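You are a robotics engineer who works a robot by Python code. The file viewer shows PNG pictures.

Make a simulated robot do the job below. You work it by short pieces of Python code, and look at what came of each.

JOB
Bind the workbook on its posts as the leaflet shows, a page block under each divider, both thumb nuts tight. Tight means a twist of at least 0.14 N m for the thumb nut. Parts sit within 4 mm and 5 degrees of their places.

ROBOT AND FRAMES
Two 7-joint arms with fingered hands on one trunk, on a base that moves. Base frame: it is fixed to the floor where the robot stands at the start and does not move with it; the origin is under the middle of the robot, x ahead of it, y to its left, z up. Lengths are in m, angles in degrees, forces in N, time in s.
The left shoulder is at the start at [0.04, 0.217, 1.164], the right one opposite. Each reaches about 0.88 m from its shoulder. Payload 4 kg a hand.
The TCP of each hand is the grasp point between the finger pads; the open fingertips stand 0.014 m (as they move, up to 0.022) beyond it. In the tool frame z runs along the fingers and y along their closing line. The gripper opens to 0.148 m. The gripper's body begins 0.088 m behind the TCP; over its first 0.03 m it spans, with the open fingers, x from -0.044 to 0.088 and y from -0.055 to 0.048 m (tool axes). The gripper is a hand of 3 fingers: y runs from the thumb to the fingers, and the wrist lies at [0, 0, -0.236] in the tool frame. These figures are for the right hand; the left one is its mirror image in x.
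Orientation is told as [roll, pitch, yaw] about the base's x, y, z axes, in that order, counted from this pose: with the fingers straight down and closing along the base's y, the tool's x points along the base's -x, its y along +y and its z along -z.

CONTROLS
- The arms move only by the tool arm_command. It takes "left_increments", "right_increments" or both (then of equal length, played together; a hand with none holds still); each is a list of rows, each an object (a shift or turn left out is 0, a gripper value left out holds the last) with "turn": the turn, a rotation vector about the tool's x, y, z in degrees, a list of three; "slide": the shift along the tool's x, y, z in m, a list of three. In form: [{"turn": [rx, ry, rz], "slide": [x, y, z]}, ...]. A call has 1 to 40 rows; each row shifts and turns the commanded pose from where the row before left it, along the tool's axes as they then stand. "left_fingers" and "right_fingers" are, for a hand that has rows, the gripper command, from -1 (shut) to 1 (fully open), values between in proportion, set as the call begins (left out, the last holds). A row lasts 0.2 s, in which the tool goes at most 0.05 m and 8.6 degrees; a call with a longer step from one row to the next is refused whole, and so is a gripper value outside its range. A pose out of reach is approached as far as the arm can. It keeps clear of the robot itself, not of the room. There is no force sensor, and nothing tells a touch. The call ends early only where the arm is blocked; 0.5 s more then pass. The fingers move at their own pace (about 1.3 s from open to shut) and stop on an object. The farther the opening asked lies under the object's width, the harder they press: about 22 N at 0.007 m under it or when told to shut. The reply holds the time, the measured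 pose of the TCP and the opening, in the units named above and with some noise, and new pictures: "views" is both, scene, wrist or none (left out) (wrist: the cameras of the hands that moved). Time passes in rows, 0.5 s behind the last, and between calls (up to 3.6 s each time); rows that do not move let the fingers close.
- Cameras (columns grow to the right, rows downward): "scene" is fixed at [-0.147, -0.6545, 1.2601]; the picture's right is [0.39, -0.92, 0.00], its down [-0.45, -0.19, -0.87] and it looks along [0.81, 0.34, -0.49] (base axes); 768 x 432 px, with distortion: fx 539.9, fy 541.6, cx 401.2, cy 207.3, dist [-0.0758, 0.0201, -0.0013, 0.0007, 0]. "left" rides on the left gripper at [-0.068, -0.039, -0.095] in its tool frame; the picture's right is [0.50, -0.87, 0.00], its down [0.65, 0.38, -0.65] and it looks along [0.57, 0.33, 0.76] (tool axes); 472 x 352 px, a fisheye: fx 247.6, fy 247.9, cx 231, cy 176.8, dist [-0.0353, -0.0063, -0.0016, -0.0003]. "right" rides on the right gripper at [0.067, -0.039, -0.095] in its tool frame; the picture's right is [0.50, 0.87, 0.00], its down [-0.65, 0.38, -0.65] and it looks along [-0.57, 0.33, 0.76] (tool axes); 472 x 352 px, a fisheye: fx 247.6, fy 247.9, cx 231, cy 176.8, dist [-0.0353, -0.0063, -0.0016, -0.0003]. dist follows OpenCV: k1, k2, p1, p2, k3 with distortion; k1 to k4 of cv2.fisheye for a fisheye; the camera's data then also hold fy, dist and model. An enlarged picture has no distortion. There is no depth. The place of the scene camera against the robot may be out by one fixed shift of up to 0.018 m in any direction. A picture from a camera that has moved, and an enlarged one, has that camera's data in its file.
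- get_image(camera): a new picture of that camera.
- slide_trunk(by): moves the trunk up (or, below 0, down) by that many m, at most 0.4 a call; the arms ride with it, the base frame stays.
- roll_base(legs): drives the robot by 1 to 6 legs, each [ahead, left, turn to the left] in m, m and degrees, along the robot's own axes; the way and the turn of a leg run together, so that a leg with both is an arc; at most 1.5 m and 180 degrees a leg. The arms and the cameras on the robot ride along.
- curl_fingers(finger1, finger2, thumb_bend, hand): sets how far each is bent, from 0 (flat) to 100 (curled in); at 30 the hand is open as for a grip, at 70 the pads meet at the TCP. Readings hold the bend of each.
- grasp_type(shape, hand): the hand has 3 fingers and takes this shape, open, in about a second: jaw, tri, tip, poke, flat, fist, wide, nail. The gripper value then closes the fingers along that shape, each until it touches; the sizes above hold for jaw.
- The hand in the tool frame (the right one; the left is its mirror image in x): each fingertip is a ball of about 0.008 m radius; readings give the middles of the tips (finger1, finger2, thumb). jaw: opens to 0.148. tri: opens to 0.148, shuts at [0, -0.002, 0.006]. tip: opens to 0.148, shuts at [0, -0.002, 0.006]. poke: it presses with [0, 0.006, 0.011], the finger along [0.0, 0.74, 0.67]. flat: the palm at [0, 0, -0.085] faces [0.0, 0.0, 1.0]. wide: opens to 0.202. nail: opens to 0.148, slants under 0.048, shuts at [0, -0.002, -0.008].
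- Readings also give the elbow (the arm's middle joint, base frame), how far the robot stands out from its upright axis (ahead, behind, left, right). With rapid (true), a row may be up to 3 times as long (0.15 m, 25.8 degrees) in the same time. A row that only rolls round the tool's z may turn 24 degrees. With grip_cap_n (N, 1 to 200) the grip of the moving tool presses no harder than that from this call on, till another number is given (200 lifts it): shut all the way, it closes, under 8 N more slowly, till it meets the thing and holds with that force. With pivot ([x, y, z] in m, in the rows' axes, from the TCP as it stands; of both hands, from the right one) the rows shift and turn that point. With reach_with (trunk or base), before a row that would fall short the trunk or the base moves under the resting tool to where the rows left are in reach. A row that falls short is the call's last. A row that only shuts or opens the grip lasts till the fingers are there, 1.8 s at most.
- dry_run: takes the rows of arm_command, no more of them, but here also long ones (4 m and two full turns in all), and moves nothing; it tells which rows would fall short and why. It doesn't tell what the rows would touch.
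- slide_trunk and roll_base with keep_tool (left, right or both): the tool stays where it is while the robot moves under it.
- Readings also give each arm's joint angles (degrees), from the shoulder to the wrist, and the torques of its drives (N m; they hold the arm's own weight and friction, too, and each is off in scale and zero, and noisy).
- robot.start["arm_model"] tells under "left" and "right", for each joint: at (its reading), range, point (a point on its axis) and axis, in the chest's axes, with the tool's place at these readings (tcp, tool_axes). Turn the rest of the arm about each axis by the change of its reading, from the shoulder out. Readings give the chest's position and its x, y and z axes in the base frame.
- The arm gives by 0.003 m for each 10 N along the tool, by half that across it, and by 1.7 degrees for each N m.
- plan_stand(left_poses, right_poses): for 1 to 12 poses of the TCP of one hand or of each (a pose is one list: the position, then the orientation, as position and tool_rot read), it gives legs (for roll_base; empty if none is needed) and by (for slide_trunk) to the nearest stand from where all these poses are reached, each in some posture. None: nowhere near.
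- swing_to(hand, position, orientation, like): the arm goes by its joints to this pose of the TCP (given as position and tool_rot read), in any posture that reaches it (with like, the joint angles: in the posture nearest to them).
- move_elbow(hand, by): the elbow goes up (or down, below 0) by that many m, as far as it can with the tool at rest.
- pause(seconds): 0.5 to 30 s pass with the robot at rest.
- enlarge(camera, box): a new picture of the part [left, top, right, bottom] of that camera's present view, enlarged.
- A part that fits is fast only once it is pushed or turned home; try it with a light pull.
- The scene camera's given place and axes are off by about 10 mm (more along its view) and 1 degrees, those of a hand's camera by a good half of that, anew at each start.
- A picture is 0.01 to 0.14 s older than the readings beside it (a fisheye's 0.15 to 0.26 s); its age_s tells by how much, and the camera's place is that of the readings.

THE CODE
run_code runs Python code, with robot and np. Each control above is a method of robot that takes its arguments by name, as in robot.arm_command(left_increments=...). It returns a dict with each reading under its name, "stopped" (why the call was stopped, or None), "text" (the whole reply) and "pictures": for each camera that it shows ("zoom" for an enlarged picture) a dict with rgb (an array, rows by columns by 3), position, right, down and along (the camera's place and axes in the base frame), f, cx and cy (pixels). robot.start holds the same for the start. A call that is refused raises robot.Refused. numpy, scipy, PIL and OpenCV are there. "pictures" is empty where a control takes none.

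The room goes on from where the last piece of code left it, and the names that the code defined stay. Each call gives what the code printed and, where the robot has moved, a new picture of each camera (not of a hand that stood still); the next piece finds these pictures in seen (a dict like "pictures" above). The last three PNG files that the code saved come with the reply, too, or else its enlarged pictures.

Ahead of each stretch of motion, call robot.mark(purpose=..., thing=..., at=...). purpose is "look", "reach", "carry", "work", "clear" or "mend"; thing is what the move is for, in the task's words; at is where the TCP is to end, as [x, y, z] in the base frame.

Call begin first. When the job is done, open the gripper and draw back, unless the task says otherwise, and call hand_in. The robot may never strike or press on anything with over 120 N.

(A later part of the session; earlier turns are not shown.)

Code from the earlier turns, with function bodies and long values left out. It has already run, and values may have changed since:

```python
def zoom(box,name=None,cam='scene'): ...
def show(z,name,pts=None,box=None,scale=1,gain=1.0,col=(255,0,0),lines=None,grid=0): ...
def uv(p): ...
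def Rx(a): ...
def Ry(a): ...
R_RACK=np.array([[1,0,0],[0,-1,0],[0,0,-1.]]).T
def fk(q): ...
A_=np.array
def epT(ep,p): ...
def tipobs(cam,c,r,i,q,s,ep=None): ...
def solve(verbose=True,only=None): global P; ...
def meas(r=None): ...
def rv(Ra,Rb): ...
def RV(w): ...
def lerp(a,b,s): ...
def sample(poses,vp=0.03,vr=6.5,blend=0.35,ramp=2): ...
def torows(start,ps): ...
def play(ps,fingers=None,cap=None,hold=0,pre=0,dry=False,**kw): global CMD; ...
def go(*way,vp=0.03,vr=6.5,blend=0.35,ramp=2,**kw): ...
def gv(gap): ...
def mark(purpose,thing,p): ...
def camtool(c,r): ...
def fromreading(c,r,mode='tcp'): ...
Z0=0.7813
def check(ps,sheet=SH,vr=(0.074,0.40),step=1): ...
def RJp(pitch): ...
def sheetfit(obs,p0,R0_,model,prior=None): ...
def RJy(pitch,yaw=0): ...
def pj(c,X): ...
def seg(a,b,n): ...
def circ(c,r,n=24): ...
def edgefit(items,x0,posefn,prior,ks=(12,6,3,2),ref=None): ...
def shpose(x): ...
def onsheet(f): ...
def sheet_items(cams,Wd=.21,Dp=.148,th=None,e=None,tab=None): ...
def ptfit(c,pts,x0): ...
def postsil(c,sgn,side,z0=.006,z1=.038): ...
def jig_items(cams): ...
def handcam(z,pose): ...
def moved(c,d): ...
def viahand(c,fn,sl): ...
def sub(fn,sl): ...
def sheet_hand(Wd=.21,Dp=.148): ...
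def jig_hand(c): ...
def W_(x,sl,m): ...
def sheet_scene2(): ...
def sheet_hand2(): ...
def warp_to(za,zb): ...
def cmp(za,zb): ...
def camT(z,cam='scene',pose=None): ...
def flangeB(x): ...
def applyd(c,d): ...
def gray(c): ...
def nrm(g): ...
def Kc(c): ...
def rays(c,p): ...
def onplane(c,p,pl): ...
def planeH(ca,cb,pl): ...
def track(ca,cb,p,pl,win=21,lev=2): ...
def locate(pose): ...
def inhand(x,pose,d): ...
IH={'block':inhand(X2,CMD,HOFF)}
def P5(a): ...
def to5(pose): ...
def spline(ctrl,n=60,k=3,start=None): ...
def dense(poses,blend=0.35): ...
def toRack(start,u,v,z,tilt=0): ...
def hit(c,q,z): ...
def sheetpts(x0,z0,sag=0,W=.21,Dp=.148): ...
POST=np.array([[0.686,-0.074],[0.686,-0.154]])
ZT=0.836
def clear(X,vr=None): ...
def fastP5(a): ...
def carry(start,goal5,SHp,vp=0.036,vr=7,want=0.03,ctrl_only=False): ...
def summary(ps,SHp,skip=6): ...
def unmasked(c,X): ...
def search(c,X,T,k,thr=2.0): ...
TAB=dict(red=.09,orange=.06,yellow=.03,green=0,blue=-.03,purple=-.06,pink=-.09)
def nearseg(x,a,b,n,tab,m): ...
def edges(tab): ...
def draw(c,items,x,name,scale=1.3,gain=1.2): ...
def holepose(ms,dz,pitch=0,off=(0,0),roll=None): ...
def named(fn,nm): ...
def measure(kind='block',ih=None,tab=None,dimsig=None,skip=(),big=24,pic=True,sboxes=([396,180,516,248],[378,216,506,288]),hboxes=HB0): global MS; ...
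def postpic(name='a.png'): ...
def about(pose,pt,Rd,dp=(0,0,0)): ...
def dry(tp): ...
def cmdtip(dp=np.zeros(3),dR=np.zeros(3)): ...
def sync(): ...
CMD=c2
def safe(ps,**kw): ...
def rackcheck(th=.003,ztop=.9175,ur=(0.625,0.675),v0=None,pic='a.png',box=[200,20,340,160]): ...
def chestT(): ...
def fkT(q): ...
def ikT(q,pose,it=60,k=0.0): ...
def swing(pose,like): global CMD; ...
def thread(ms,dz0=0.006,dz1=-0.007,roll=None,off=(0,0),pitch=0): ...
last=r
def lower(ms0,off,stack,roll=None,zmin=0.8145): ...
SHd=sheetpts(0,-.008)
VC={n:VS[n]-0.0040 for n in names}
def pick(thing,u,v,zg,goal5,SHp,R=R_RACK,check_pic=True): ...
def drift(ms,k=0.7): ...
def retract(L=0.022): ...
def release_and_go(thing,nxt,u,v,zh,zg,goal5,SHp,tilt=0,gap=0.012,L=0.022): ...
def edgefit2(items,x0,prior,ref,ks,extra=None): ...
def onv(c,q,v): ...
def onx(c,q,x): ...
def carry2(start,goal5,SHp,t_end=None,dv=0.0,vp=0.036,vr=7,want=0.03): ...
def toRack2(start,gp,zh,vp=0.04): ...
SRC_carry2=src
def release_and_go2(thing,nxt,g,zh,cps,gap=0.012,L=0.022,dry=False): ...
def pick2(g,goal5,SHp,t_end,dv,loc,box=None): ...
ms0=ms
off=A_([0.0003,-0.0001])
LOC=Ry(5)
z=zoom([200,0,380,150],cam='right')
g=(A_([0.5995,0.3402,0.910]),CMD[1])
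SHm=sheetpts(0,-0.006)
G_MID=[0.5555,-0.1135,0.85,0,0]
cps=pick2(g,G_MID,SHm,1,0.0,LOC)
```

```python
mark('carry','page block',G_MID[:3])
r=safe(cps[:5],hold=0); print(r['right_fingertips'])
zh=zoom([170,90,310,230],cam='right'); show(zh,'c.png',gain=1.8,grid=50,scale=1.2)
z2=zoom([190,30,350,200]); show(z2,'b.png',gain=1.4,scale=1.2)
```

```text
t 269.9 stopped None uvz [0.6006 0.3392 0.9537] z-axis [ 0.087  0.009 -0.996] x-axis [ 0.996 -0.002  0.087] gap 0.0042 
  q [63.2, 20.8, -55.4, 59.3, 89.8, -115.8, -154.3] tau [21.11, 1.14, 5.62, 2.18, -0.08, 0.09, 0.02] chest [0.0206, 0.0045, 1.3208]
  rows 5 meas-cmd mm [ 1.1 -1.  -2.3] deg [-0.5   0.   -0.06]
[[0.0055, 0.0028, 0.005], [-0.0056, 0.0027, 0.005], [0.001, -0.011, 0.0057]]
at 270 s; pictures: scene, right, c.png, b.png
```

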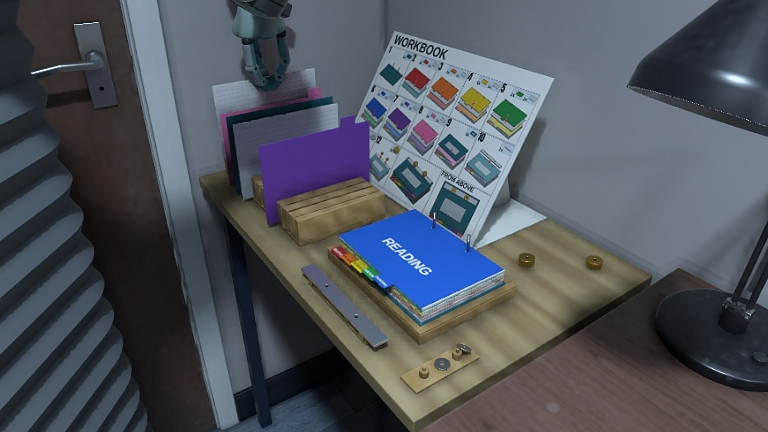

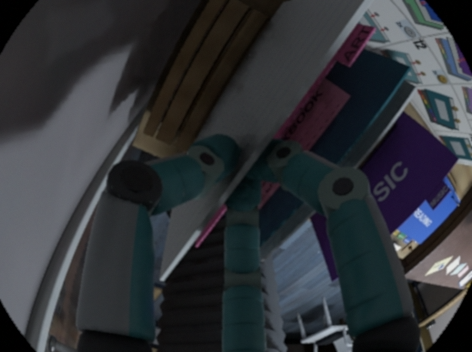

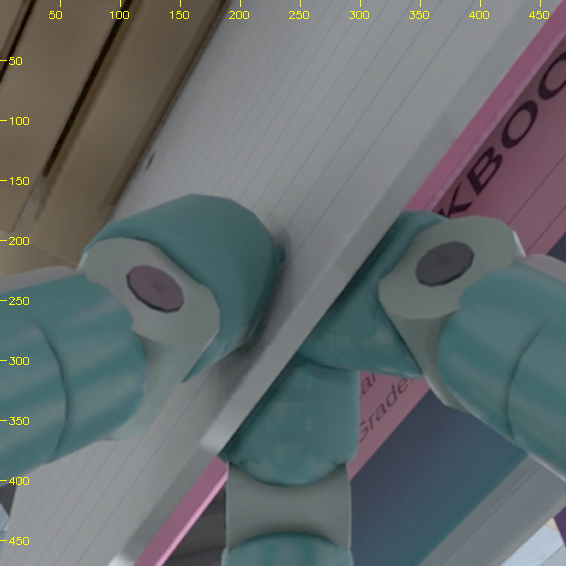

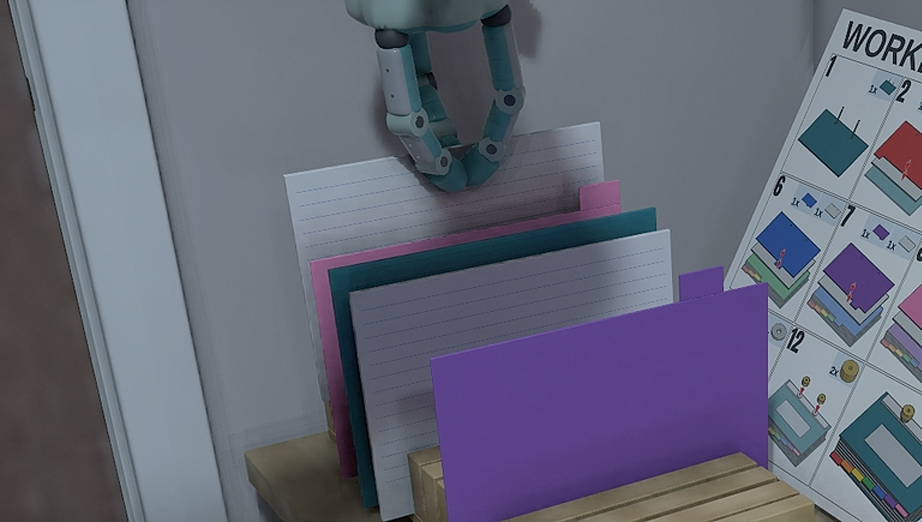

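```python
rest=[lerp(cps[4],cps[5],0.4)]+cps[5:]
n=len(rest); rest=[(p+A_([0.003,0,0])*np.clip((i-(n-8))/5,0,1),R) for i,(p,R) in enumerate(rest)]
r=safe(rest,hold=3)
ih=(LOC.T@A_([0.0,0.0045,0.1275]),LOC.T@IH['block'][1])
ms=measure('block',ih=ih); print(drift(ms))
```

```text
t 276.8 stopped None uvz [ 0.5606 -0.1146  0.8492] z-axis [ 0.996 -0.087 -0.005] x-axis [-0.087 -0.996  0.003] gap 0.0043 
  q [3.5, 49.6, -79.3, 94.3, 16.2, -152.9, 23.2] tau [2.72, 11.31, 2.04, 1.69, -0.72, -0.69, -0.08] chest [0.0185, 0.0035, 1.3196]
  rows 30 meas-cmd mm [ 2.1 -1.1 -0.8] deg [-0.17  0.32 -0.  ]
sheet [ 0.6903 -0.1111  0.8441] rpy [ 0.79  4.15 -1.07] sd [0.07 0.08 0.06] dims [  2.93  12.31 104.73 148.32   3.16]
hole-post mm A [ 2.74 -1.86 11.65] B [ 0.89 -1.84 10.74] | cam [ 3.9  3.2 -4.2] [-0.18  0.08  0.01] leaf (92, 0.04)
far69:0.05 left14:0.07 hA37:0.11 hB37:0.10 far32:0.09 right58:0.10 near24:0.23 hB38:0.12 Hfar34:0.02 Hright42:0.12 Hnear24:0.74 Hfar55:0.17 Hnear14:0.66 Hleft17:0.08 Hnear46:0.17 Hfar66:0.10 Hright46:0.13 Hnear30:0.39
[-0.0012  0.0016  0.0008]
at 277 s; pictures: scene, right, a.png
```

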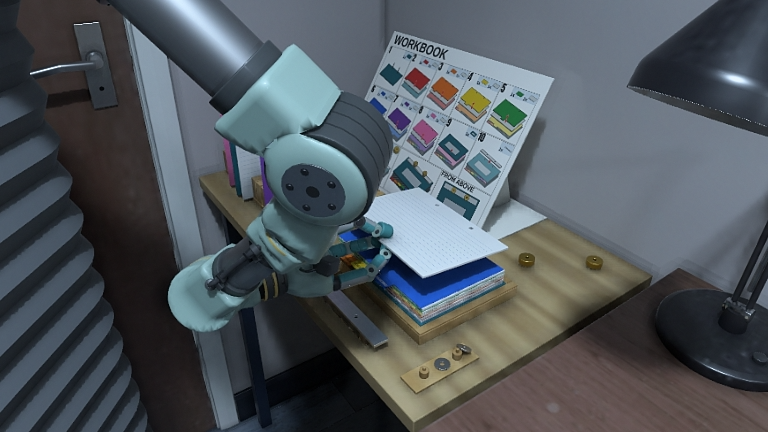

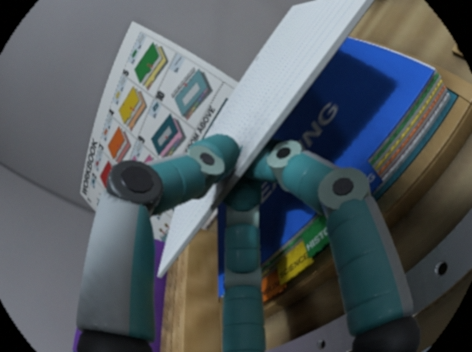

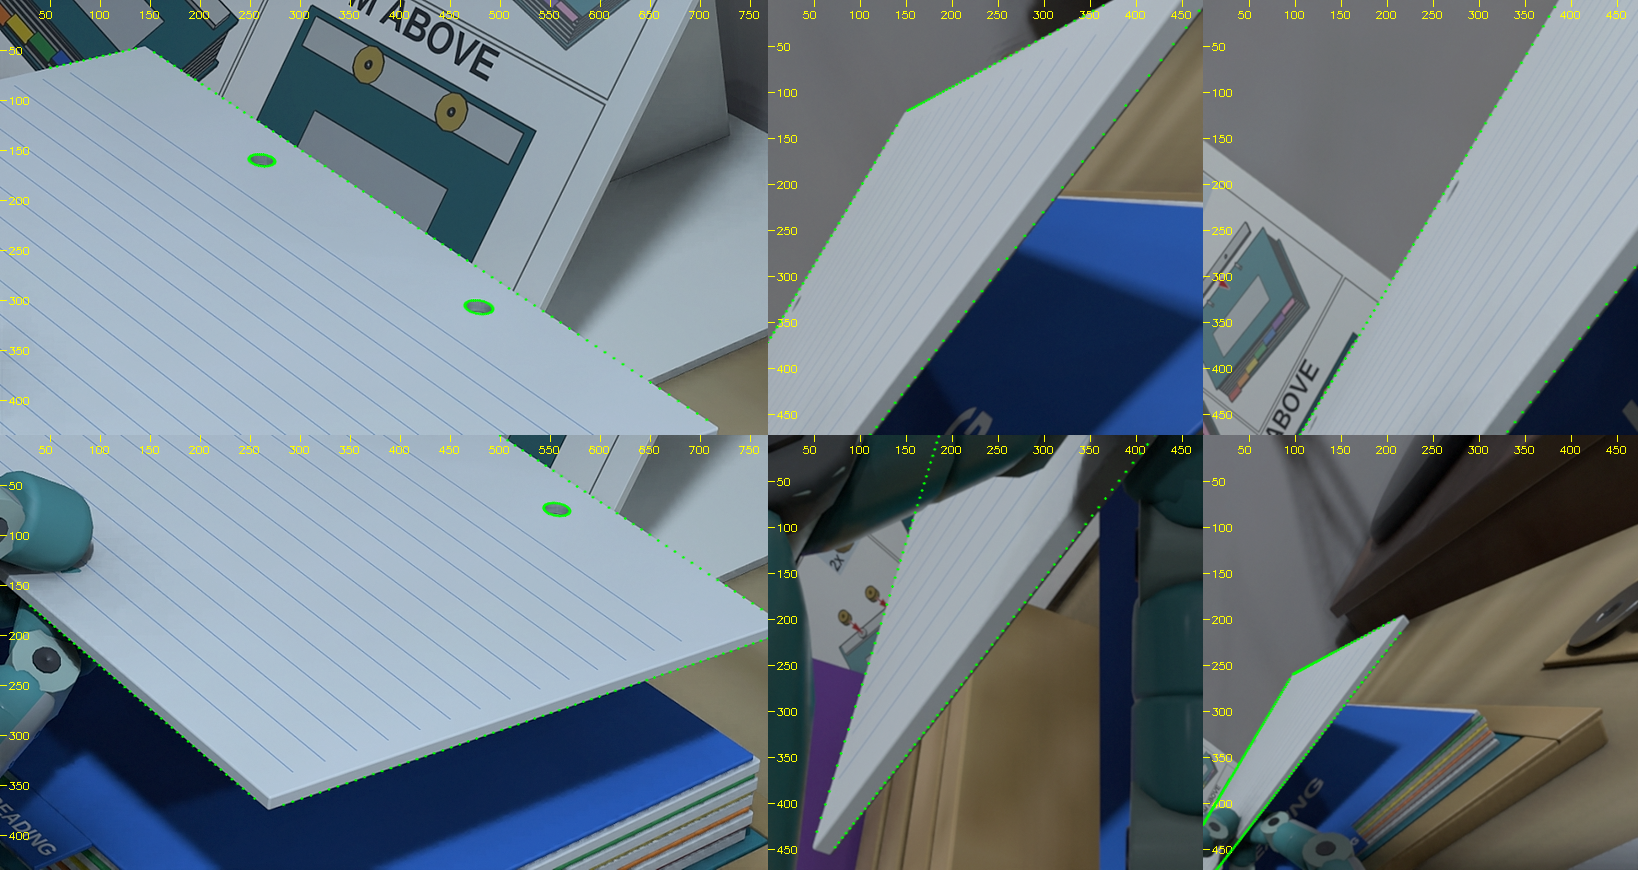

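```python
ms0=ms; off=-drift(ms0,0.6)[:2]
hp=holepose(ms0,0.0045,off=off)
r=safe(sample([CMD,hp],0.004,1.0,0.25,1),hold=3)
ms=measure('block',ih=ms0['ih'],big=10,pic=False); print(drift(ms), ms['ih'][0]-ms0['ih'][0])
```

```text
t 278.0 stopped None uvz [ 0.5567 -0.1172  0.8425] z-axis [ 0.998 -0.065 -0.002] x-axis [-0.065 -0.998 -0.   ] gap 0.0043 
  q [2.3, 49.1, -78.8, 92.7, 12.2, -149.9, 21.6] tau [1.78, 11.31, 1.65, 2.34, -0.6, -0.85, -0.14] chest [0.0185, 0.0035, 1.3193]
  rows 6 meas-cmd mm [-1.1 -1.2 -0.8] deg [ 0.01  0.1  -0.02]
sheet [ 0.6879 -0.1101  0.8372] rpy [0.92 3.97 0.09] sd [0.07 0.08 0.06] dims [  2.93  12.31 104.73 148.32   3.16]
hole-post mm A [-0.46 -0.85  4.93] B [-0.69 -0.84  3.83] | cam [ 1.9  4.4 -5. ] [-0.08 -0.08 -0.17] leaf (97, 0.04)
far66:0.04 left14:0.12 hA38:0.12 hB38:0.11 far36:0.07 right57:0.17 near44:0.03 hB30:0.18 Hfar34:0.03 Hright43:0.06 Hnear35:0.44 Hfar59:0.12 Hnear12:0.22 Hleft17:0.10 Hnear44:0.04 Hfar61:0.08 Hright50:0.09 Hnear25:0.51
[-0.0001  0.0012  0.0009] [ 0.0002 -0.0004  0.0003]
at 278 s; pictures: scene, right, 693_zoom.png, 694_zoom.png, 695_zoom.png
```

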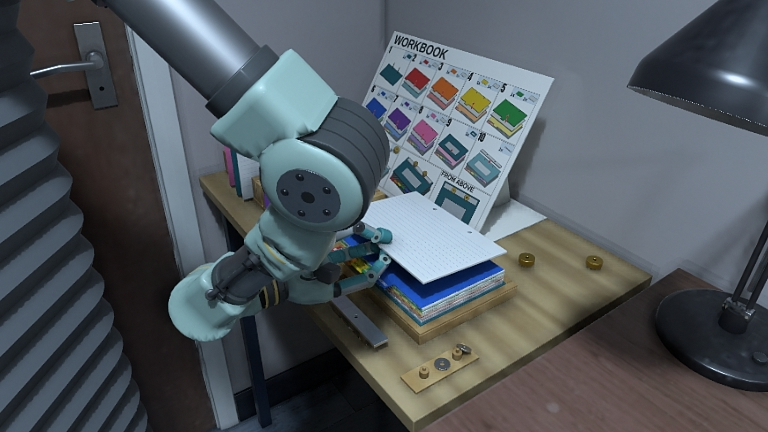

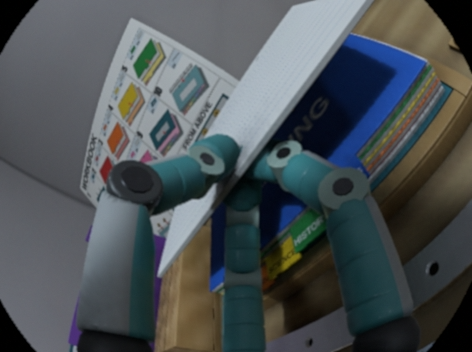

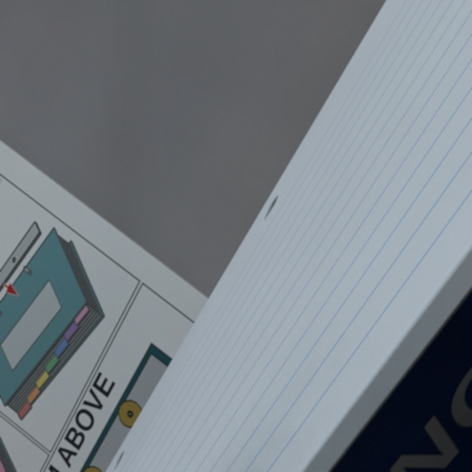

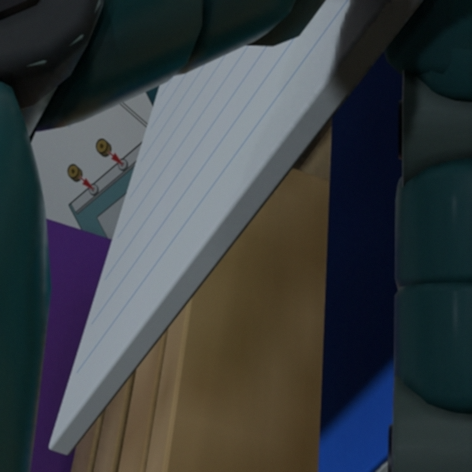

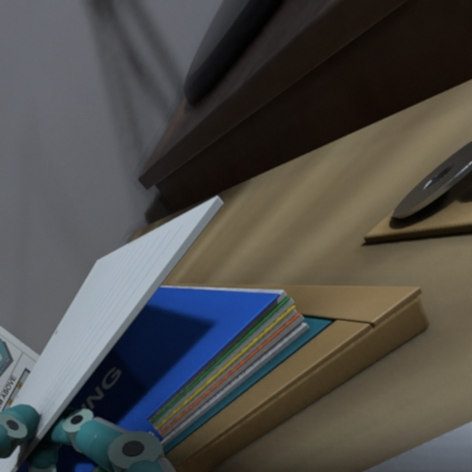

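```python
ms0=ms; off=A_([-0.0001,-0.0004])
r=thread(ms0,dz0=0.003,dz1=-0.007,off=off)
```

```text
t 279.4 stopped None uvz [ 0.5577 -0.1161  0.8307] z-axis [ 0.998 -0.065 -0.002] x-axis [-0.065 -0.998 -0.   ] gap 0.0043 
  q [3.2, 47.7, -79.8, 89.4, 11.6, -147.9, 21.8] tau [2.49, 10.27, 2.13, 1.81, -0.67, -0.75, -0.12] chest [0.0183, 0.0036, 1.3193]
  rows 6 meas-cmd mm [-0.5 -0.2 -1.2] deg [ 0.01  0.1  -0.19]
at 279 s; pictures: scene, right, a.png
```

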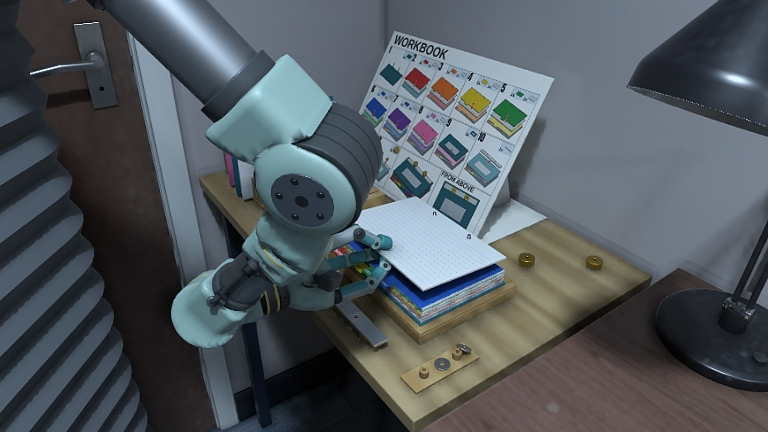

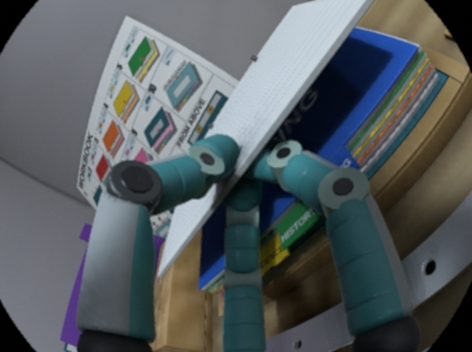

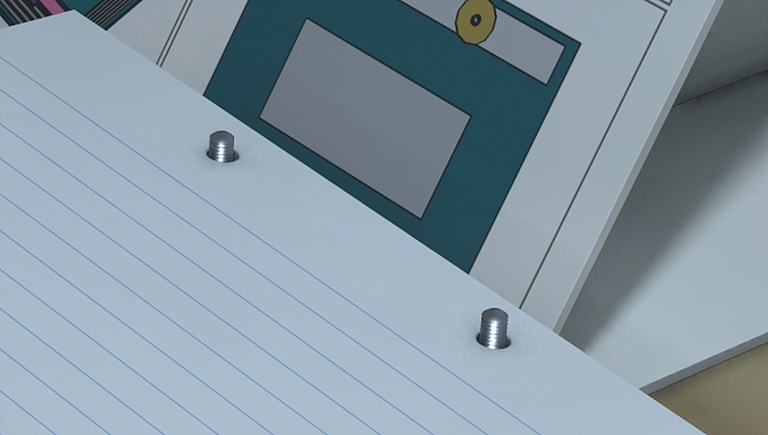

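```python
r=lower(ms0,off,0.020)
LOC=np.eye(3); RACKV=[0.24,0.325]
G_DEEP=[0.559,-0.114,0.851,0,0]
g=(A_([0.5995,VC['purple']-0.002,0.909]),R_RACK)
cps=carry2(g,G_DEEP,SHd,t_end=0,dv=0,loc=LOC)
RACKV=[0.135,0.325]
release_and_go2('page block','purple divider',g,0.944,cps,gap=0.018,L=0.028)
v=rackcheck(th=0.001,ur=(0.62,0.64))
```

```text
lower to [ 0.5595 -0.1159  0.8296] pitch 7.25
t 280.8 stopped None uvz [ 0.5601 -0.1153  0.8296] z-axis [ 0.99  -0.066 -0.124] x-axis [-0.065 -0.998  0.014] gap 0.0043 
  q [5.4, 51.3, -82.7, 96.3, 13.9, -143.3, 17.4] tau [3.07, 12.16, 1.47, 2.27, -0.58, -0.65, -0.15] chest [0.0185, 0.0035, 1.3193]
  rows 6 meas-cmd mm [0.5 0.6 0. ] deg [-0.36 -0.11 -0.21]
n 18 sheet min [0. 0. 0. 0. 0.] hand min [0.031 0.19  0.136 0.012 0.257] wr-sh 0.345
t 283.0 stopped None uvz [ 0.5319 -0.1151  0.8323] z-axis [ 0.99  -0.066 -0.125] x-axis [-0.065 -0.998  0.012] gap 0.0179 
  q [0.9, 49.5, -79.2, 98.7, 13.7, -148.3, 18.3] tau [1.12, 10.93, 1.86, 1.72, -0.57, -0.61, -0.07] chest [0.018, 0.0037, 1.3193]
  rows 4 meas-cmd mm [0.4 0.8 0.7] deg [-0.26 -0.02 -0.21]
t 287.6 stopped None uvz [0.5988 0.1368 0.9438] z-axis [-0.002  0.    -1.   ] x-axis [ 1.    -0.005 -0.002] gap 0.0179 
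  q [45.9, 50.6, -48.0, 95.2, 104.7, -119.6, -147.6] tau [13.32, 7.8, 6.06, 2.03, -0.07, 0.15, -0.05] chest [0.0193, 0.0036, 1.321]
  rows 22 meas-cmd mm [-0.7 -1.  -0.2] deg [ 0.   0.1 -0.3]
[[0.0151, 0.0095, 0.0055], [-0.0135, 0.0086, 0.006], [0.0, -0.0157, 0.0056]]
sheet mid v 0.1410, from TCP 0.0032
at 288 s; pictures: scene, right, b.png, a.png
```

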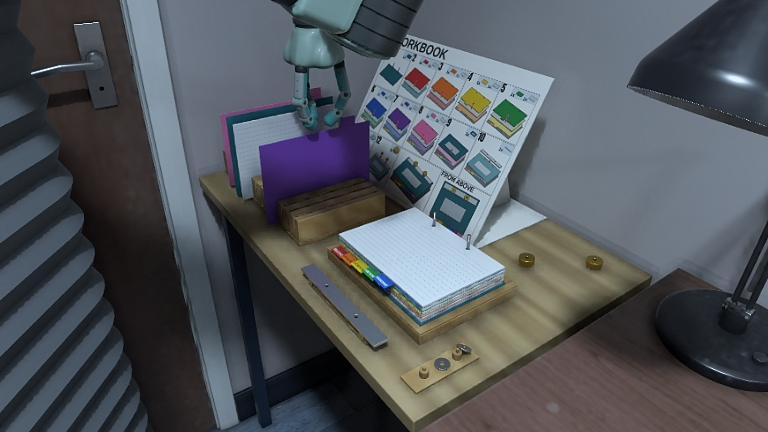

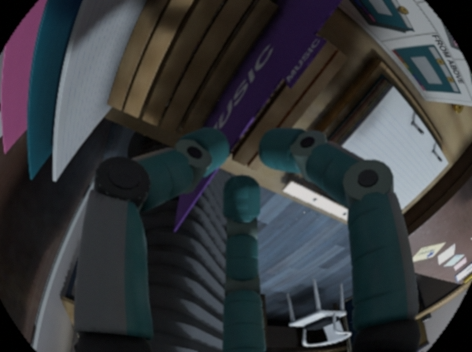

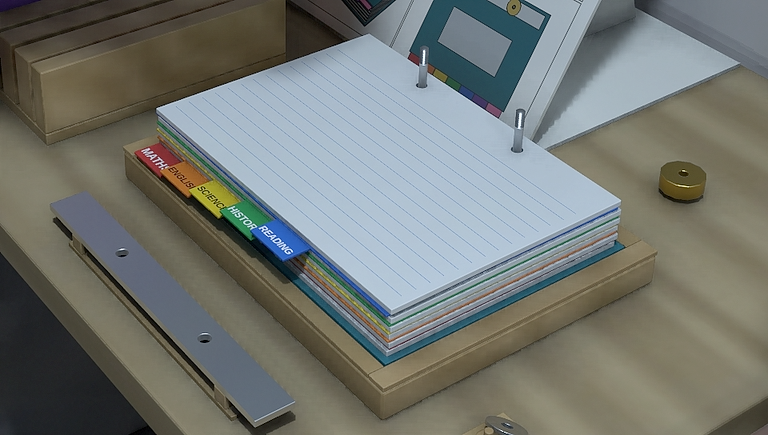

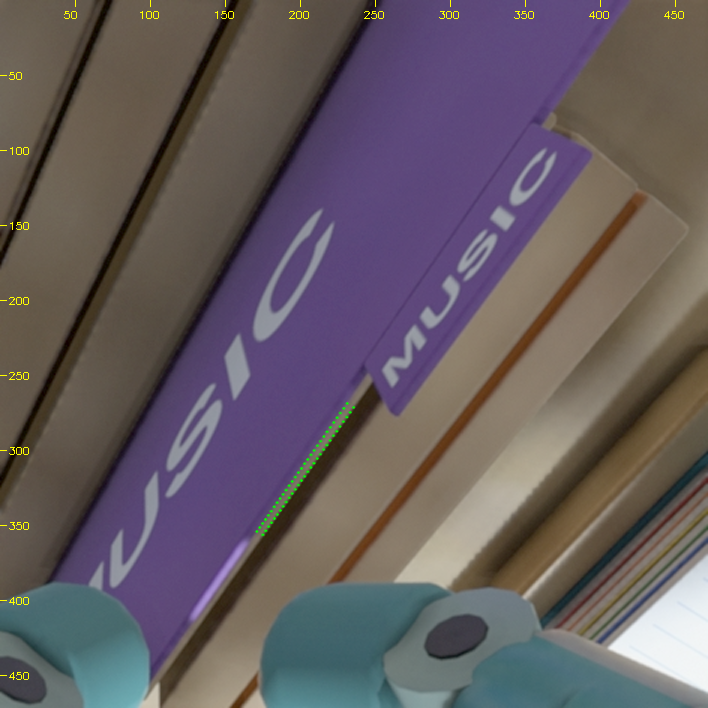

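```python
RACKV=[0.24,0.325]
g=(A_([0.5995,0.137,0.909]),CMD[1])
cps=pick2(g,G_DEEP,SHd,0,0.0005,LOC,box=[250,80,390,190])
print(np.round([p for p,R in cps],3))
```

```text
n 29 sheet min [0.071 0.058 0.019 0.073 0.266] hand min [0.049 0.156 0.121 0.015 0.24 ] wr-sh 0.309
35 every row is in reach
right fingertips at the last pose, as now bent (base frame): [[0.414, -0.405, 0.842], [0.429, -0.381, 0.842], [0.422, -0.393, 0.868]]
t 289.3 stopped None uvz [0.6014 0.1354 0.9081] z-axis [ 0.  0. -1.] x-axis [ 1.    -0.005  0.   ] gap 0.0179 
  q [42.0, 48.7, -46.8, 91.9, 98.7, -115.0, -152.6] tau [13.22, 8.78, 6.04, 1.76, -0.13, 0.18, -0.12] chest [0.0196, 0.004, 1.321]
  rows 6 meas-cmd mm [ 1.9 -1.6 -0.9] deg [-0.   0.  -0.3]
t 290.8 stopped None uvz [0.6014 0.1357 0.9079] z-axis [ 0.     0.002 -1.   ] x-axis [ 1.    -0.005 -0.   ] gap 0.0009 
  q [42.0, 48.6, -46.8, 91.8, 98.6, -114.9, -152.7] tau [13.29, 9.09, 5.94, 2.04, -0.05, 0.08, -0.02] chest [0.0196, 0.004, 1.321]
  rows 3 meas-cmd mm [ 1.9 -1.3 -1.1] deg [ 0.1 -0.  -0.3]
[[0.0061, 0.0039, 0.0049], [-0.0047, 0.0048, 0.0062], [0.0008, -0.0073, 0.005]]
[[ 0.6    0.137  0.912]
 [ 0.6    0.137  0.918]
 [ 0.6    0.137  0.927]
 [ 0.6    0.137  0.939]
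 [ 0.6    0.138  0.955]
 [ 0.599  0.138  0.984]
 [ 0.6    0.138  1.018]
 [ 0.599  0.138  1.053]
 [ 0.599  0.135  1.085]
 [ 0.597  0.121  1.08 ]
 [ 0.595  0.108  1.07 ]
 [ 0.593  0.095  1.058]
 [ 0.59   0.082  1.046]
 [ 0.588  0.068  1.034]
 [ 0.586  0.055  1.023]
 [ 0.584  0.042  1.011]
 [ 0.582  0.029  1.   ]
 [ 0.58   0.015  0.988]
 [ 0.578  0.002  0.977]
 [ 0.576 -0.011  0.965]
 [ 0.573 -0.024  0.953]
 [ 0.571 -0.038  0.941]
 [ 0.569 -0.051  0.929]
 [ 0.567 -0.064  0.917]
 [ 0.565 -0.077  0.906]
 [ 0.563 -0.091  0.894]
 [ 0.561 -0.104  0.879]
 [ 0.559 -0.112  0.862]
 [ 0.559 -0.114  0.851]]
at 291 s; pictures: scene, right, c.png, b.png
```

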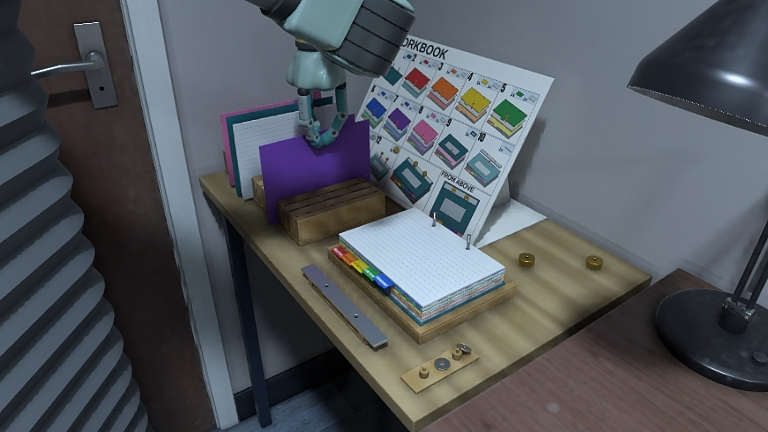

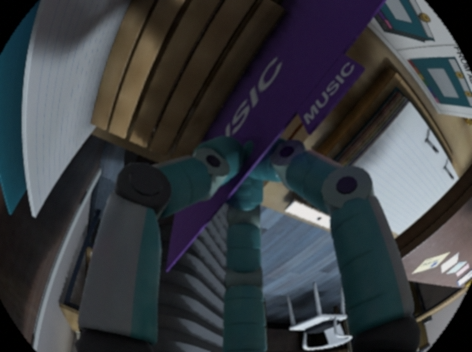

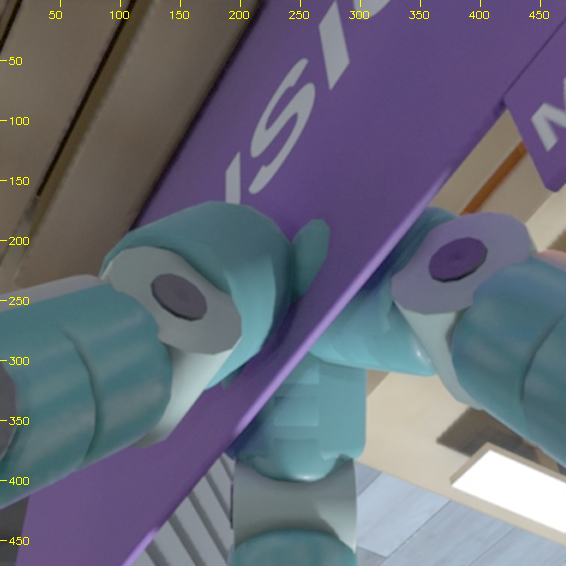

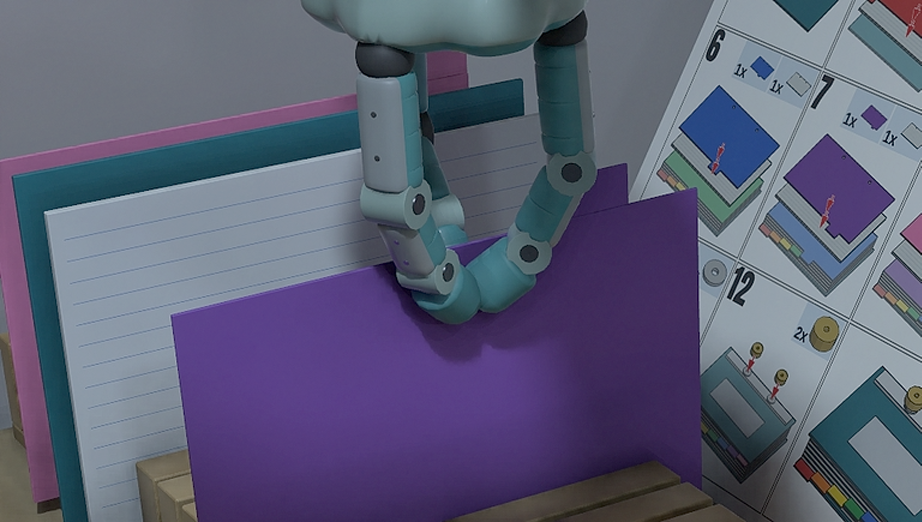

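```python
def clear(X,vr=None):
    vr=RACKV; u,v,z=X.T
    def sdf(*d):
        d=np.c_[d]; return np.linalg.norm(np.maximum(d,0),axis=1)+np.minimum(d.max(1),0)
    dr=np.minimum(sdf(np.maximum(0.492-u,u-0.708),np.maximum(vr[0]-v,v-vr[1]),z-0.934),sdf(np.maximum(0.515-u,u-0.685),np.maximum(0.05-v,v-0.405),z-0.822))
    dl=sdf((0.8107+(z-0.902)*0.578-u)*0.866,-0.112-v,z-1.03)
    dp=np.min([np.linalg.norm(np.c_[u-a,v-b,np.maximum(0,z-ZT)],axis=1) for a,b in POST],axis=0)
    return np.array([dr.min(),dl.min(),dp.min(),(z-Z0).min(),(0.435-v).min()])
src=SRC_carry2.replace("loc=np.eye(3)):","loc=np.eye(3),over=0.934):").replace("ztop=0.934+SHp[:,2].max()+0.02","ztop=over+SHp[:,2].max()+0.02")
src=src.replace("for zz in(max(z1+.01,ztop-0.06),ztop-0.02,ztop+0.005)","for zz in z1+(ztop+0.005-z1)*A_([0.5,0.8,1.0])")
src=src.replace("[0.60,g[1]-0.02,ztop-0.05,40,60]","[0.60,g[1]-0.02,max(0.99,ztop-0.05),40,60]")
src=src.replace("max(0,w0-c[0])*300*min(1,dev/0.006)","max(0,w0-c[0])*300*min(1,dev/0.006)")
exec(src); SRC_carry2=src
cps=carry2(CMD,G_DEEP,SHd,t_end=0,dv=0.0005,loc=LOC,over=0.835); check(cps,SHd)
r=play(cps,dry=True)
```

```text
0 [0.6   0.137 0.912] [ 0.  0. -1.] sheet [-0.05   0.027  0.214 -0.009  0.295] hand [0.049 0.156 0.208 0.117 0.24 ] wr-sh 0.50
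1 [0.6   0.137 0.918] [ 0.  0. -1.] sheet [-0.044  0.03   0.214 -0.003  0.295] hand [0.051 0.159 0.212 0.123 0.24 ] wr-sh 0.49
2 [0.6   0.137 0.927] [ 0.  0. -1.] sheet [-0.035  0.034  0.214  0.006  0.295] hand [0.056 0.163 0.217 0.132 0.24 ] wr-sh 0.49
3 [0.6   0.137 0.939] [ 0.  0. -1.] sheet [-0.023  0.04   0.214  0.018  0.295] hand [0.064 0.169 0.223 0.144 0.24 ] wr-sh 0.49
4 [0.6   0.138 0.955] [ 0.  0. -1.] sheet [-0.007  0.048  0.215  0.034  0.294] hand [0.076 0.178 0.231 0.16  0.24 ] wr-sh 0.48
5 [0.6   0.138 0.98 ] [ 0.  0. -1.] sheet [0.018 0.061 0.215 0.059 0.294] hand [0.098 0.193 0.246 0.185 0.24 ] wr-sh 0.48
6 [0.598 0.129 0.996] [ 0.    0.06 -1.  ] sheet [0.034 0.07  0.21  0.075 0.29 ] hand [0.12  0.204 0.248 0.201 0.251] wr-sh 0.46
7 [0.596 0.115 0.994] [ 0.02  0.14 -0.99] sheet [0.034 0.07  0.199 0.075 0.282] hand [0.131 0.205 0.236 0.199 0.269] wr-sh 0.44
8 [0.594 0.102 0.991] [ 0.05  0.22 -0.97] sheet [0.034 0.069 0.187 0.074 0.276] hand [0.142 0.207 0.223 0.196 0.287] wr-sh 0.42
9 [0.592 0.088 0.988] [ 0.09  0.3  -0.95] sheet [0.034 0.068 0.174 0.075 0.271] hand [0.153 0.21  0.211 0.193 0.306] wr-sh 0.40
10 [0.589 0.075 0.984] [ 0.15  0.36 -0.92] sheet [0.035 0.066 0.159 0.075 0.267] hand [0.149 0.212 0.2   0.19  0.325] wr-sh 0.38
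11 [0.587 0.061 0.98 ] [ 0.21  0.42 -0.88] sheet [0.035 0.063 0.144 0.076 0.265] hand [0.145 0.215 0.189 0.186 0.341] wr-sh 0.37
12 [0.585 0.048 0.974] [ 0.29  0.46 -0.84] sheet [0.036 0.06  0.128 0.077 0.265] hand [0.141 0.218 0.179 0.181 0.357] wr-sh 0.35
13 [0.583 0.034 0.968] [ 0.37  0.49 -0.79] sheet [0.037 0.057 0.112 0.078 0.267] hand [0.135 0.22  0.17  0.176 0.372] wr-sh 0.34
14 [0.581 0.021 0.961] [ 0.45  0.51 -0.74] sheet [0.038 0.054 0.096 0.079 0.272] hand [0.131 0.218 0.161 0.168 0.388] wr-sh 0.33
15 [0.578 0.007 0.953] [ 0.54  0.51 -0.68] sheet [0.039 0.052 0.079 0.08  0.279] hand [0.124 0.215 0.154 0.158 0.403] wr-sh 0.33
16 [ 0.576 -0.007  0.945] [ 0.62  0.49 -0.61] sheet [0.039 0.05  0.064 0.08  0.289] hand [0.117 0.213 0.147 0.145 0.414] wr-sh 0.33
17 [ 0.574 -0.02   0.936] [ 0.7   0.46 -0.54] sheet [0.04  0.049 0.052 0.081 0.302] hand [0.112 0.209 0.142 0.13  0.425] wr-sh 0.33
18 [ 0.572 -0.034  0.926] [ 0.78  0.42 -0.47] sheet [0.041 0.049 0.045 0.082 0.317] hand [0.109 0.206 0.138 0.116 0.436] wr-sh 0.34
19 [ 0.57  -0.048  0.917] [ 0.84  0.37 -0.39] sheet [0.043 0.051 0.041 0.084 0.335] hand [0.106 0.203 0.133 0.101 0.447] wr-sh 0.36
20 [ 0.567 -0.062  0.908] [ 0.9   0.3  -0.31] sheet [0.045 0.055 0.038 0.086 0.354] hand [0.102 0.201 0.127 0.088 0.457] wr-sh 0.37
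21 [ 0.565 -0.076  0.899] [ 0.94  0.23 -0.23] sheet [0.047 0.065 0.037 0.088 0.376] hand [0.1   0.198 0.123 0.074 0.468] wr-sh 0.39
22 [ 0.563 -0.089  0.89 ] [ 0.98  0.15 -0.15] sheet [0.052 0.074 0.038 0.091 0.399] hand [0.101 0.196 0.122 0.061 0.478] wr-sh 0.42
23 [ 0.561 -0.103  0.878] [ 1.    0.07 -0.07] sheet [0.063 0.079 0.037 0.09  0.424] hand [0.105 0.192 0.122 0.045 0.487] wr-sh 0.45
24 [ 0.559 -0.112  0.863] [ 1.    0.01 -0.01] sheet [0.07  0.077 0.028 0.083 0.44 ] hand [0.109 0.186 0.122 0.027 0.494] wr-sh 0.47
25 [ 0.559 -0.114  0.851] [1. 0. 0.] sheet [0.067 0.073 0.019 0.073 0.444] hand [0.11  0.18  0.121 0.015 0.495] wr-sh 0.49
26 rows: every row is in reach
right fingertips at the last pose, as now bent (base frame): [[0.418, -0.397, 0.846], [0.425, -0.388, 0.846], [0.421, -0.392, 0.858]]
at 291 s; pictures: scene
```

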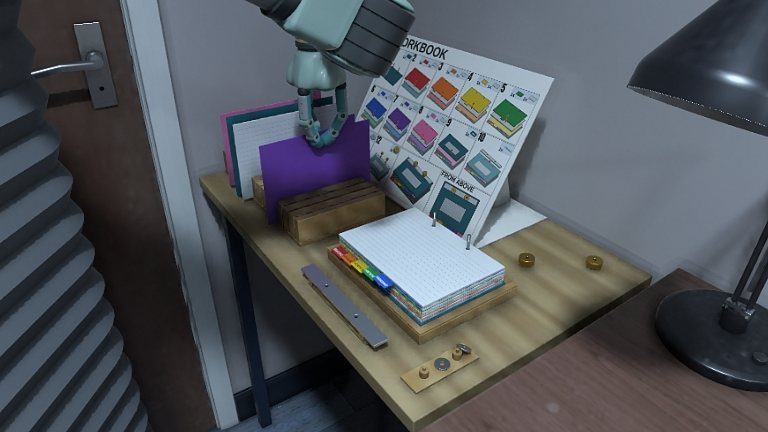

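```python
mark('carry','purple divider',G_DEEP[:3])
r=safe(cps,hold=3)
ms=measure('div',tab=TAB['purple']); print(drift(ms))
```

```text
t 296.7 stopped None uvz [ 0.56   -0.112   0.8489] z-axis [ 1.     0.002 -0.005] x-axis [ 0.002 -1.     0.   ] gap 0.0008 
  q [-30.1, 27.3, -15.2, 94.3, -61.4, -83.3, -31.9] tau [-2.75, 7.81, 2.31, 3.63, -0.7, -0.51, -0.07] chest [0.017, 0.0043, 1.3194]
  rows 29 meas-cmd mm [ 1.   2.  -2.1] deg [-0.   0.3  0.1]
sheet [ 0.6906 -0.1084  0.8452] rpy [-0.56  1.78 -1.32] sd [0.08 0.08 0.07] dims [  1.   12.2 104.8 148.    3.1]
hole-post mm A [ 3.26  0.87 12.77] B [ 1.17  0.89 13.74] | cam [ 3.7  6.6 -6.5] [ 0.01 -0.14 -0.02] leaf (97, 0.03)
far70:0.07 left14:0.11 right5:0.11 hA32:0.18 hB29:0.27 far28:0.04 right16:0.21 near13:1.24 hB28:0.18 Hfar38:0.05 Hright29:0.20 Hnear8:0.32 Hfar44:0.20 Hleft19:0.06 Hnear40:0.82 Hfar57:0.48 Hright32:0.17 Hnear12:0.31
[-0.0012 -0.0008  0.0017]
at 297 s; pictures: scene, right, a.png
```

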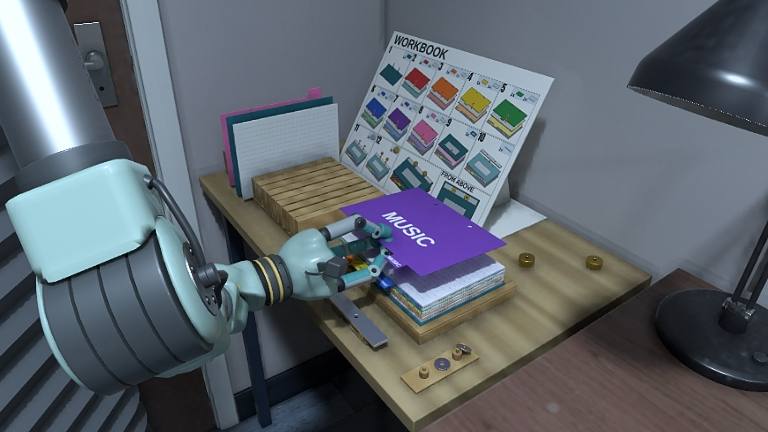

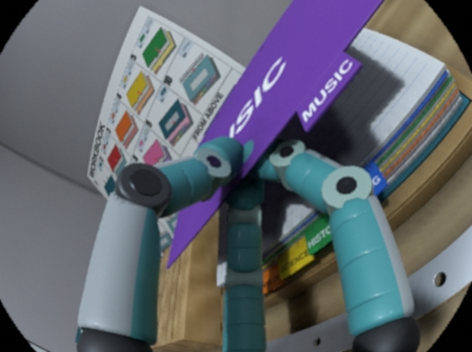

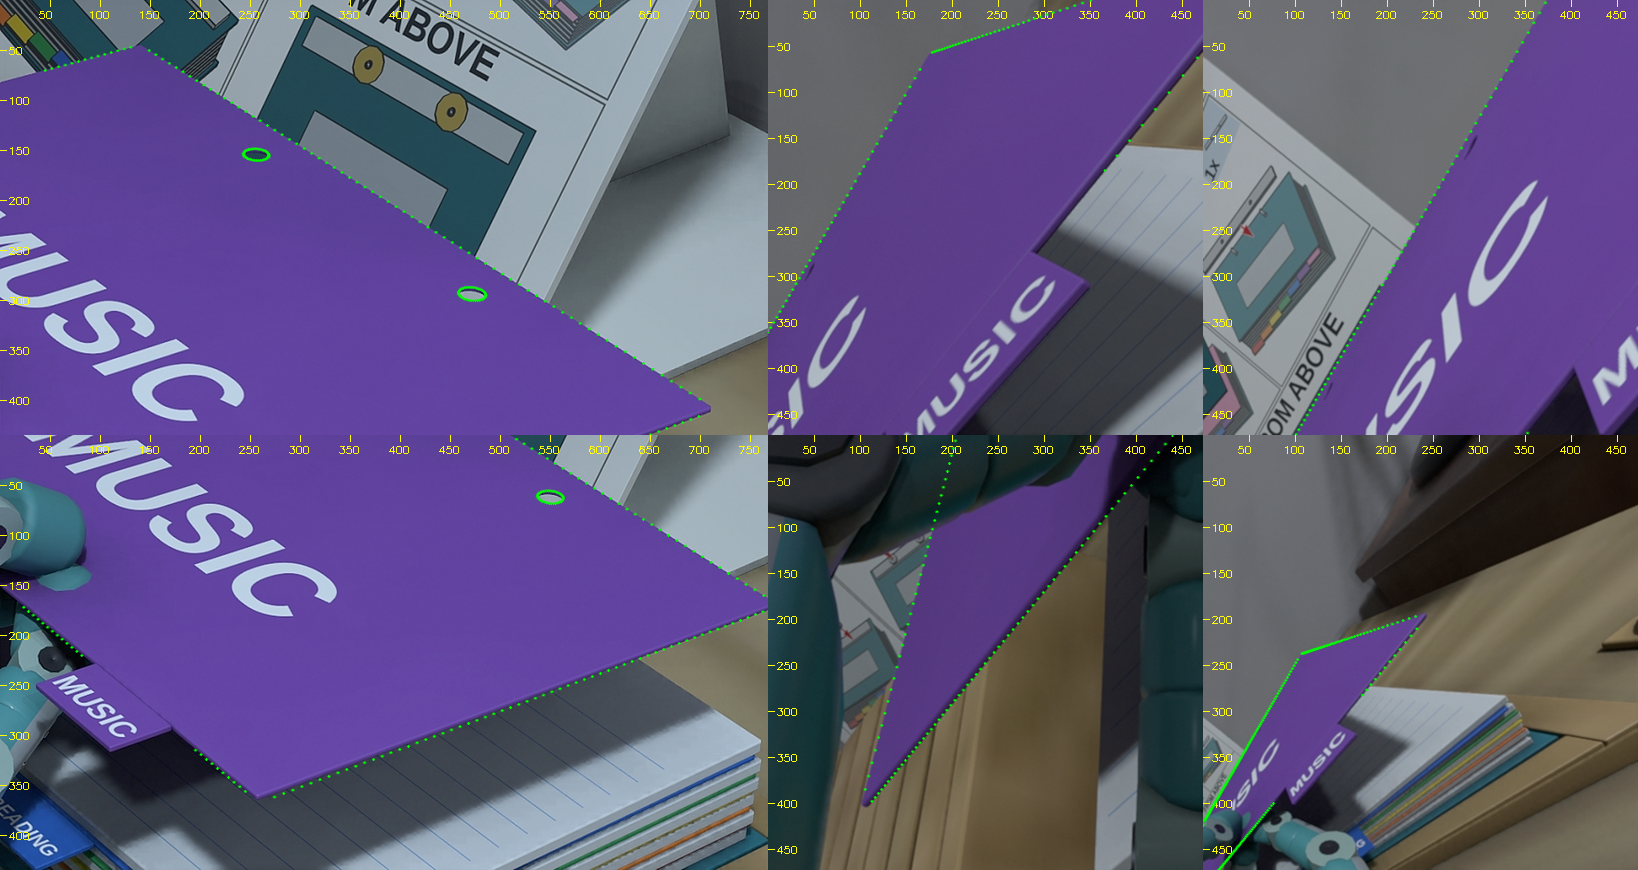

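```python
ms0=ms; off=-drift(ms0,0.4)[:2]
hp=holepose(ms0,0.004,off=off,pitch=3); print(hp[0])
r=safe(sample([CMD,hp],0.004,1.2,0.25,1),hold=3)
ms=measure('div',ih=ms0['ih'],tab=TAB['purple'],big=10); print(drift(ms), ms['ih'][0]-ms0['ih'][0]); print(last['right_elbow'],uv(last['right_elbow']))
```

```text
[ 0.5577 -0.1178  0.8484]
t 298.2 stopped None uvz [ 0.5579 -0.1163  0.8465] z-axis [ 0.998  0.023 -0.058] x-axis [ 0.023 -1.     0.002] gap 0.0008 
  q [-32.0, 29.0, -15.1, 97.1, -58.8, -81.3, -34.1] tau [-3.23, 7.77, 2.74, 3.64, -0.78, -0.63, -0.05] chest [0.017, 0.0043, 1.3194]
  rows 7 meas-cmd mm [ 0.2  1.4 -1.9] deg [-0.19  0.3  -0.2 ]
sheet [ 0.6886 -0.11    0.8369] rpy [-0.75  4.93 -0.14] sd [0.07 0.08 0.06] dims [  1.   12.2 104.8 148.    3.1]
hole-post mm A [ 0.35 -0.71  4.35] B [-0.02 -0.71  5.58] | cam [ 3.   6.9 -4.7] [-0.19  0.02 -0.37] leaf (97, 0.03)
far69:0.04 left14:0.10 hA35:0.18 hB31:0.34 far37:0.06 right13:0.11 near17:0.08 hB32:0.15 Hfar38:0.08 Hright25:0.10 Hnear8:0.12 Hfar52:0.13 Hleft21:0.13 Hnear48:0.27 Hfar50:0.34 Hright32:0.08 Hnear12:0.30
[-0.001   0.0001  0.001 ] [0.0006 0.0004 0.0002]
[0.0291, -0.3953, 1.0324] [ 0.2314 -0.3218  1.0324]
at 298 s; pictures: scene, right, a.png
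```

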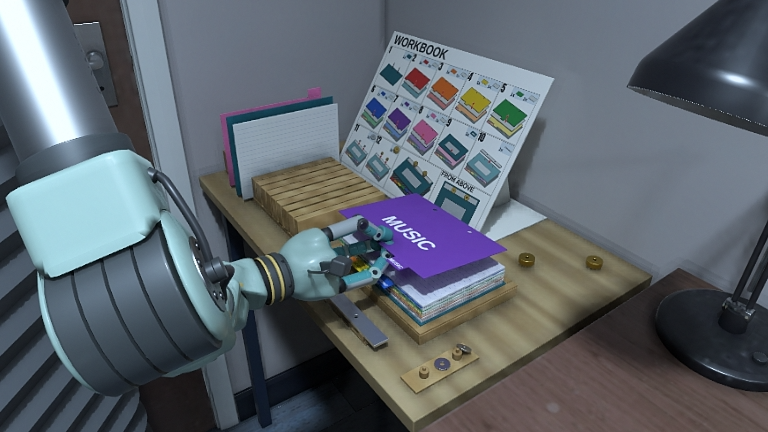

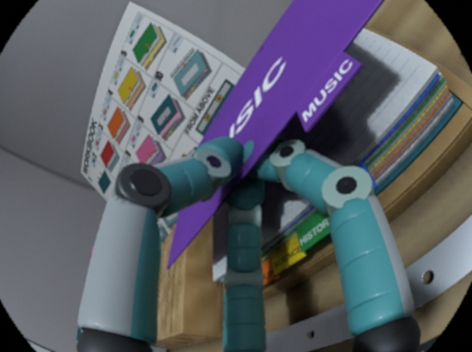

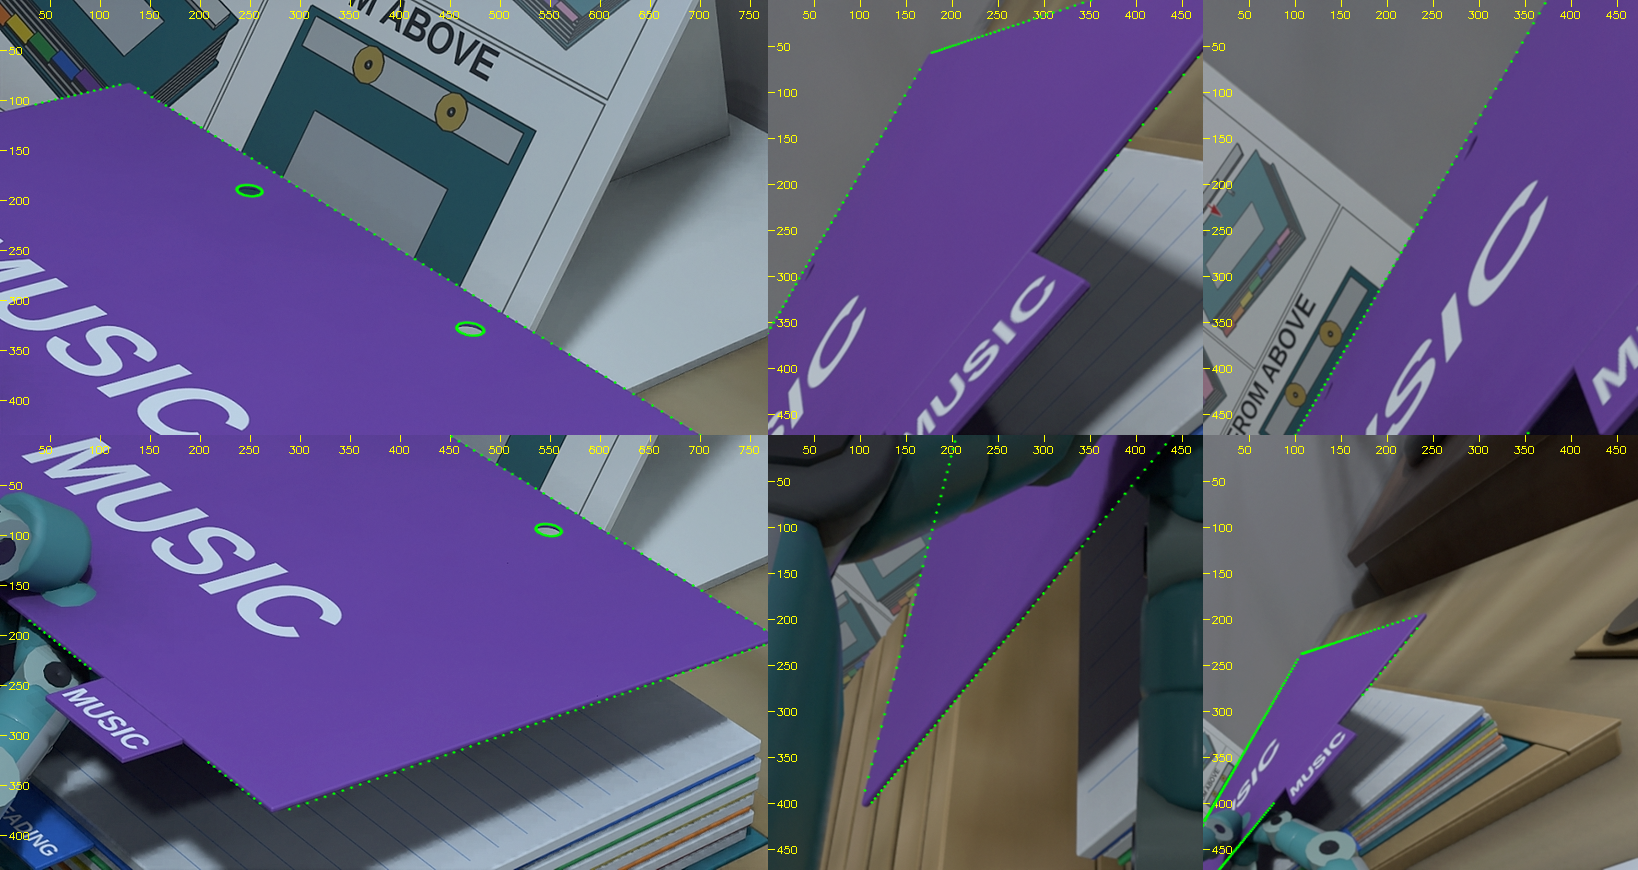

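```python
ms0=ms; off=A_([0.0001,-0.0001])
r=thread(ms0,dz0=0.003,dz1=-0.007,off=off)
```

```text
t 299.6 stopped None uvz [ 0.5572 -0.1171  0.8362] z-axis [ 0.998  0.033 -0.054] x-axis [ 0.033 -0.999 -0.003] gap 0.0008 
  q [-31.1, 28.5, -15.8, 93.7, -60.8, -80.8, -31.1] tau [-2.97, 6.78, 2.41, 2.7, -0.75, -0.58, -0.01] chest [0.0171, 0.0042, 1.3194]
  rows 6 meas-cmd mm [-0.4  0.6 -0.3] deg [0.12 0.1  0.14]
at 300 s; pictures: scene, right, a.png
```

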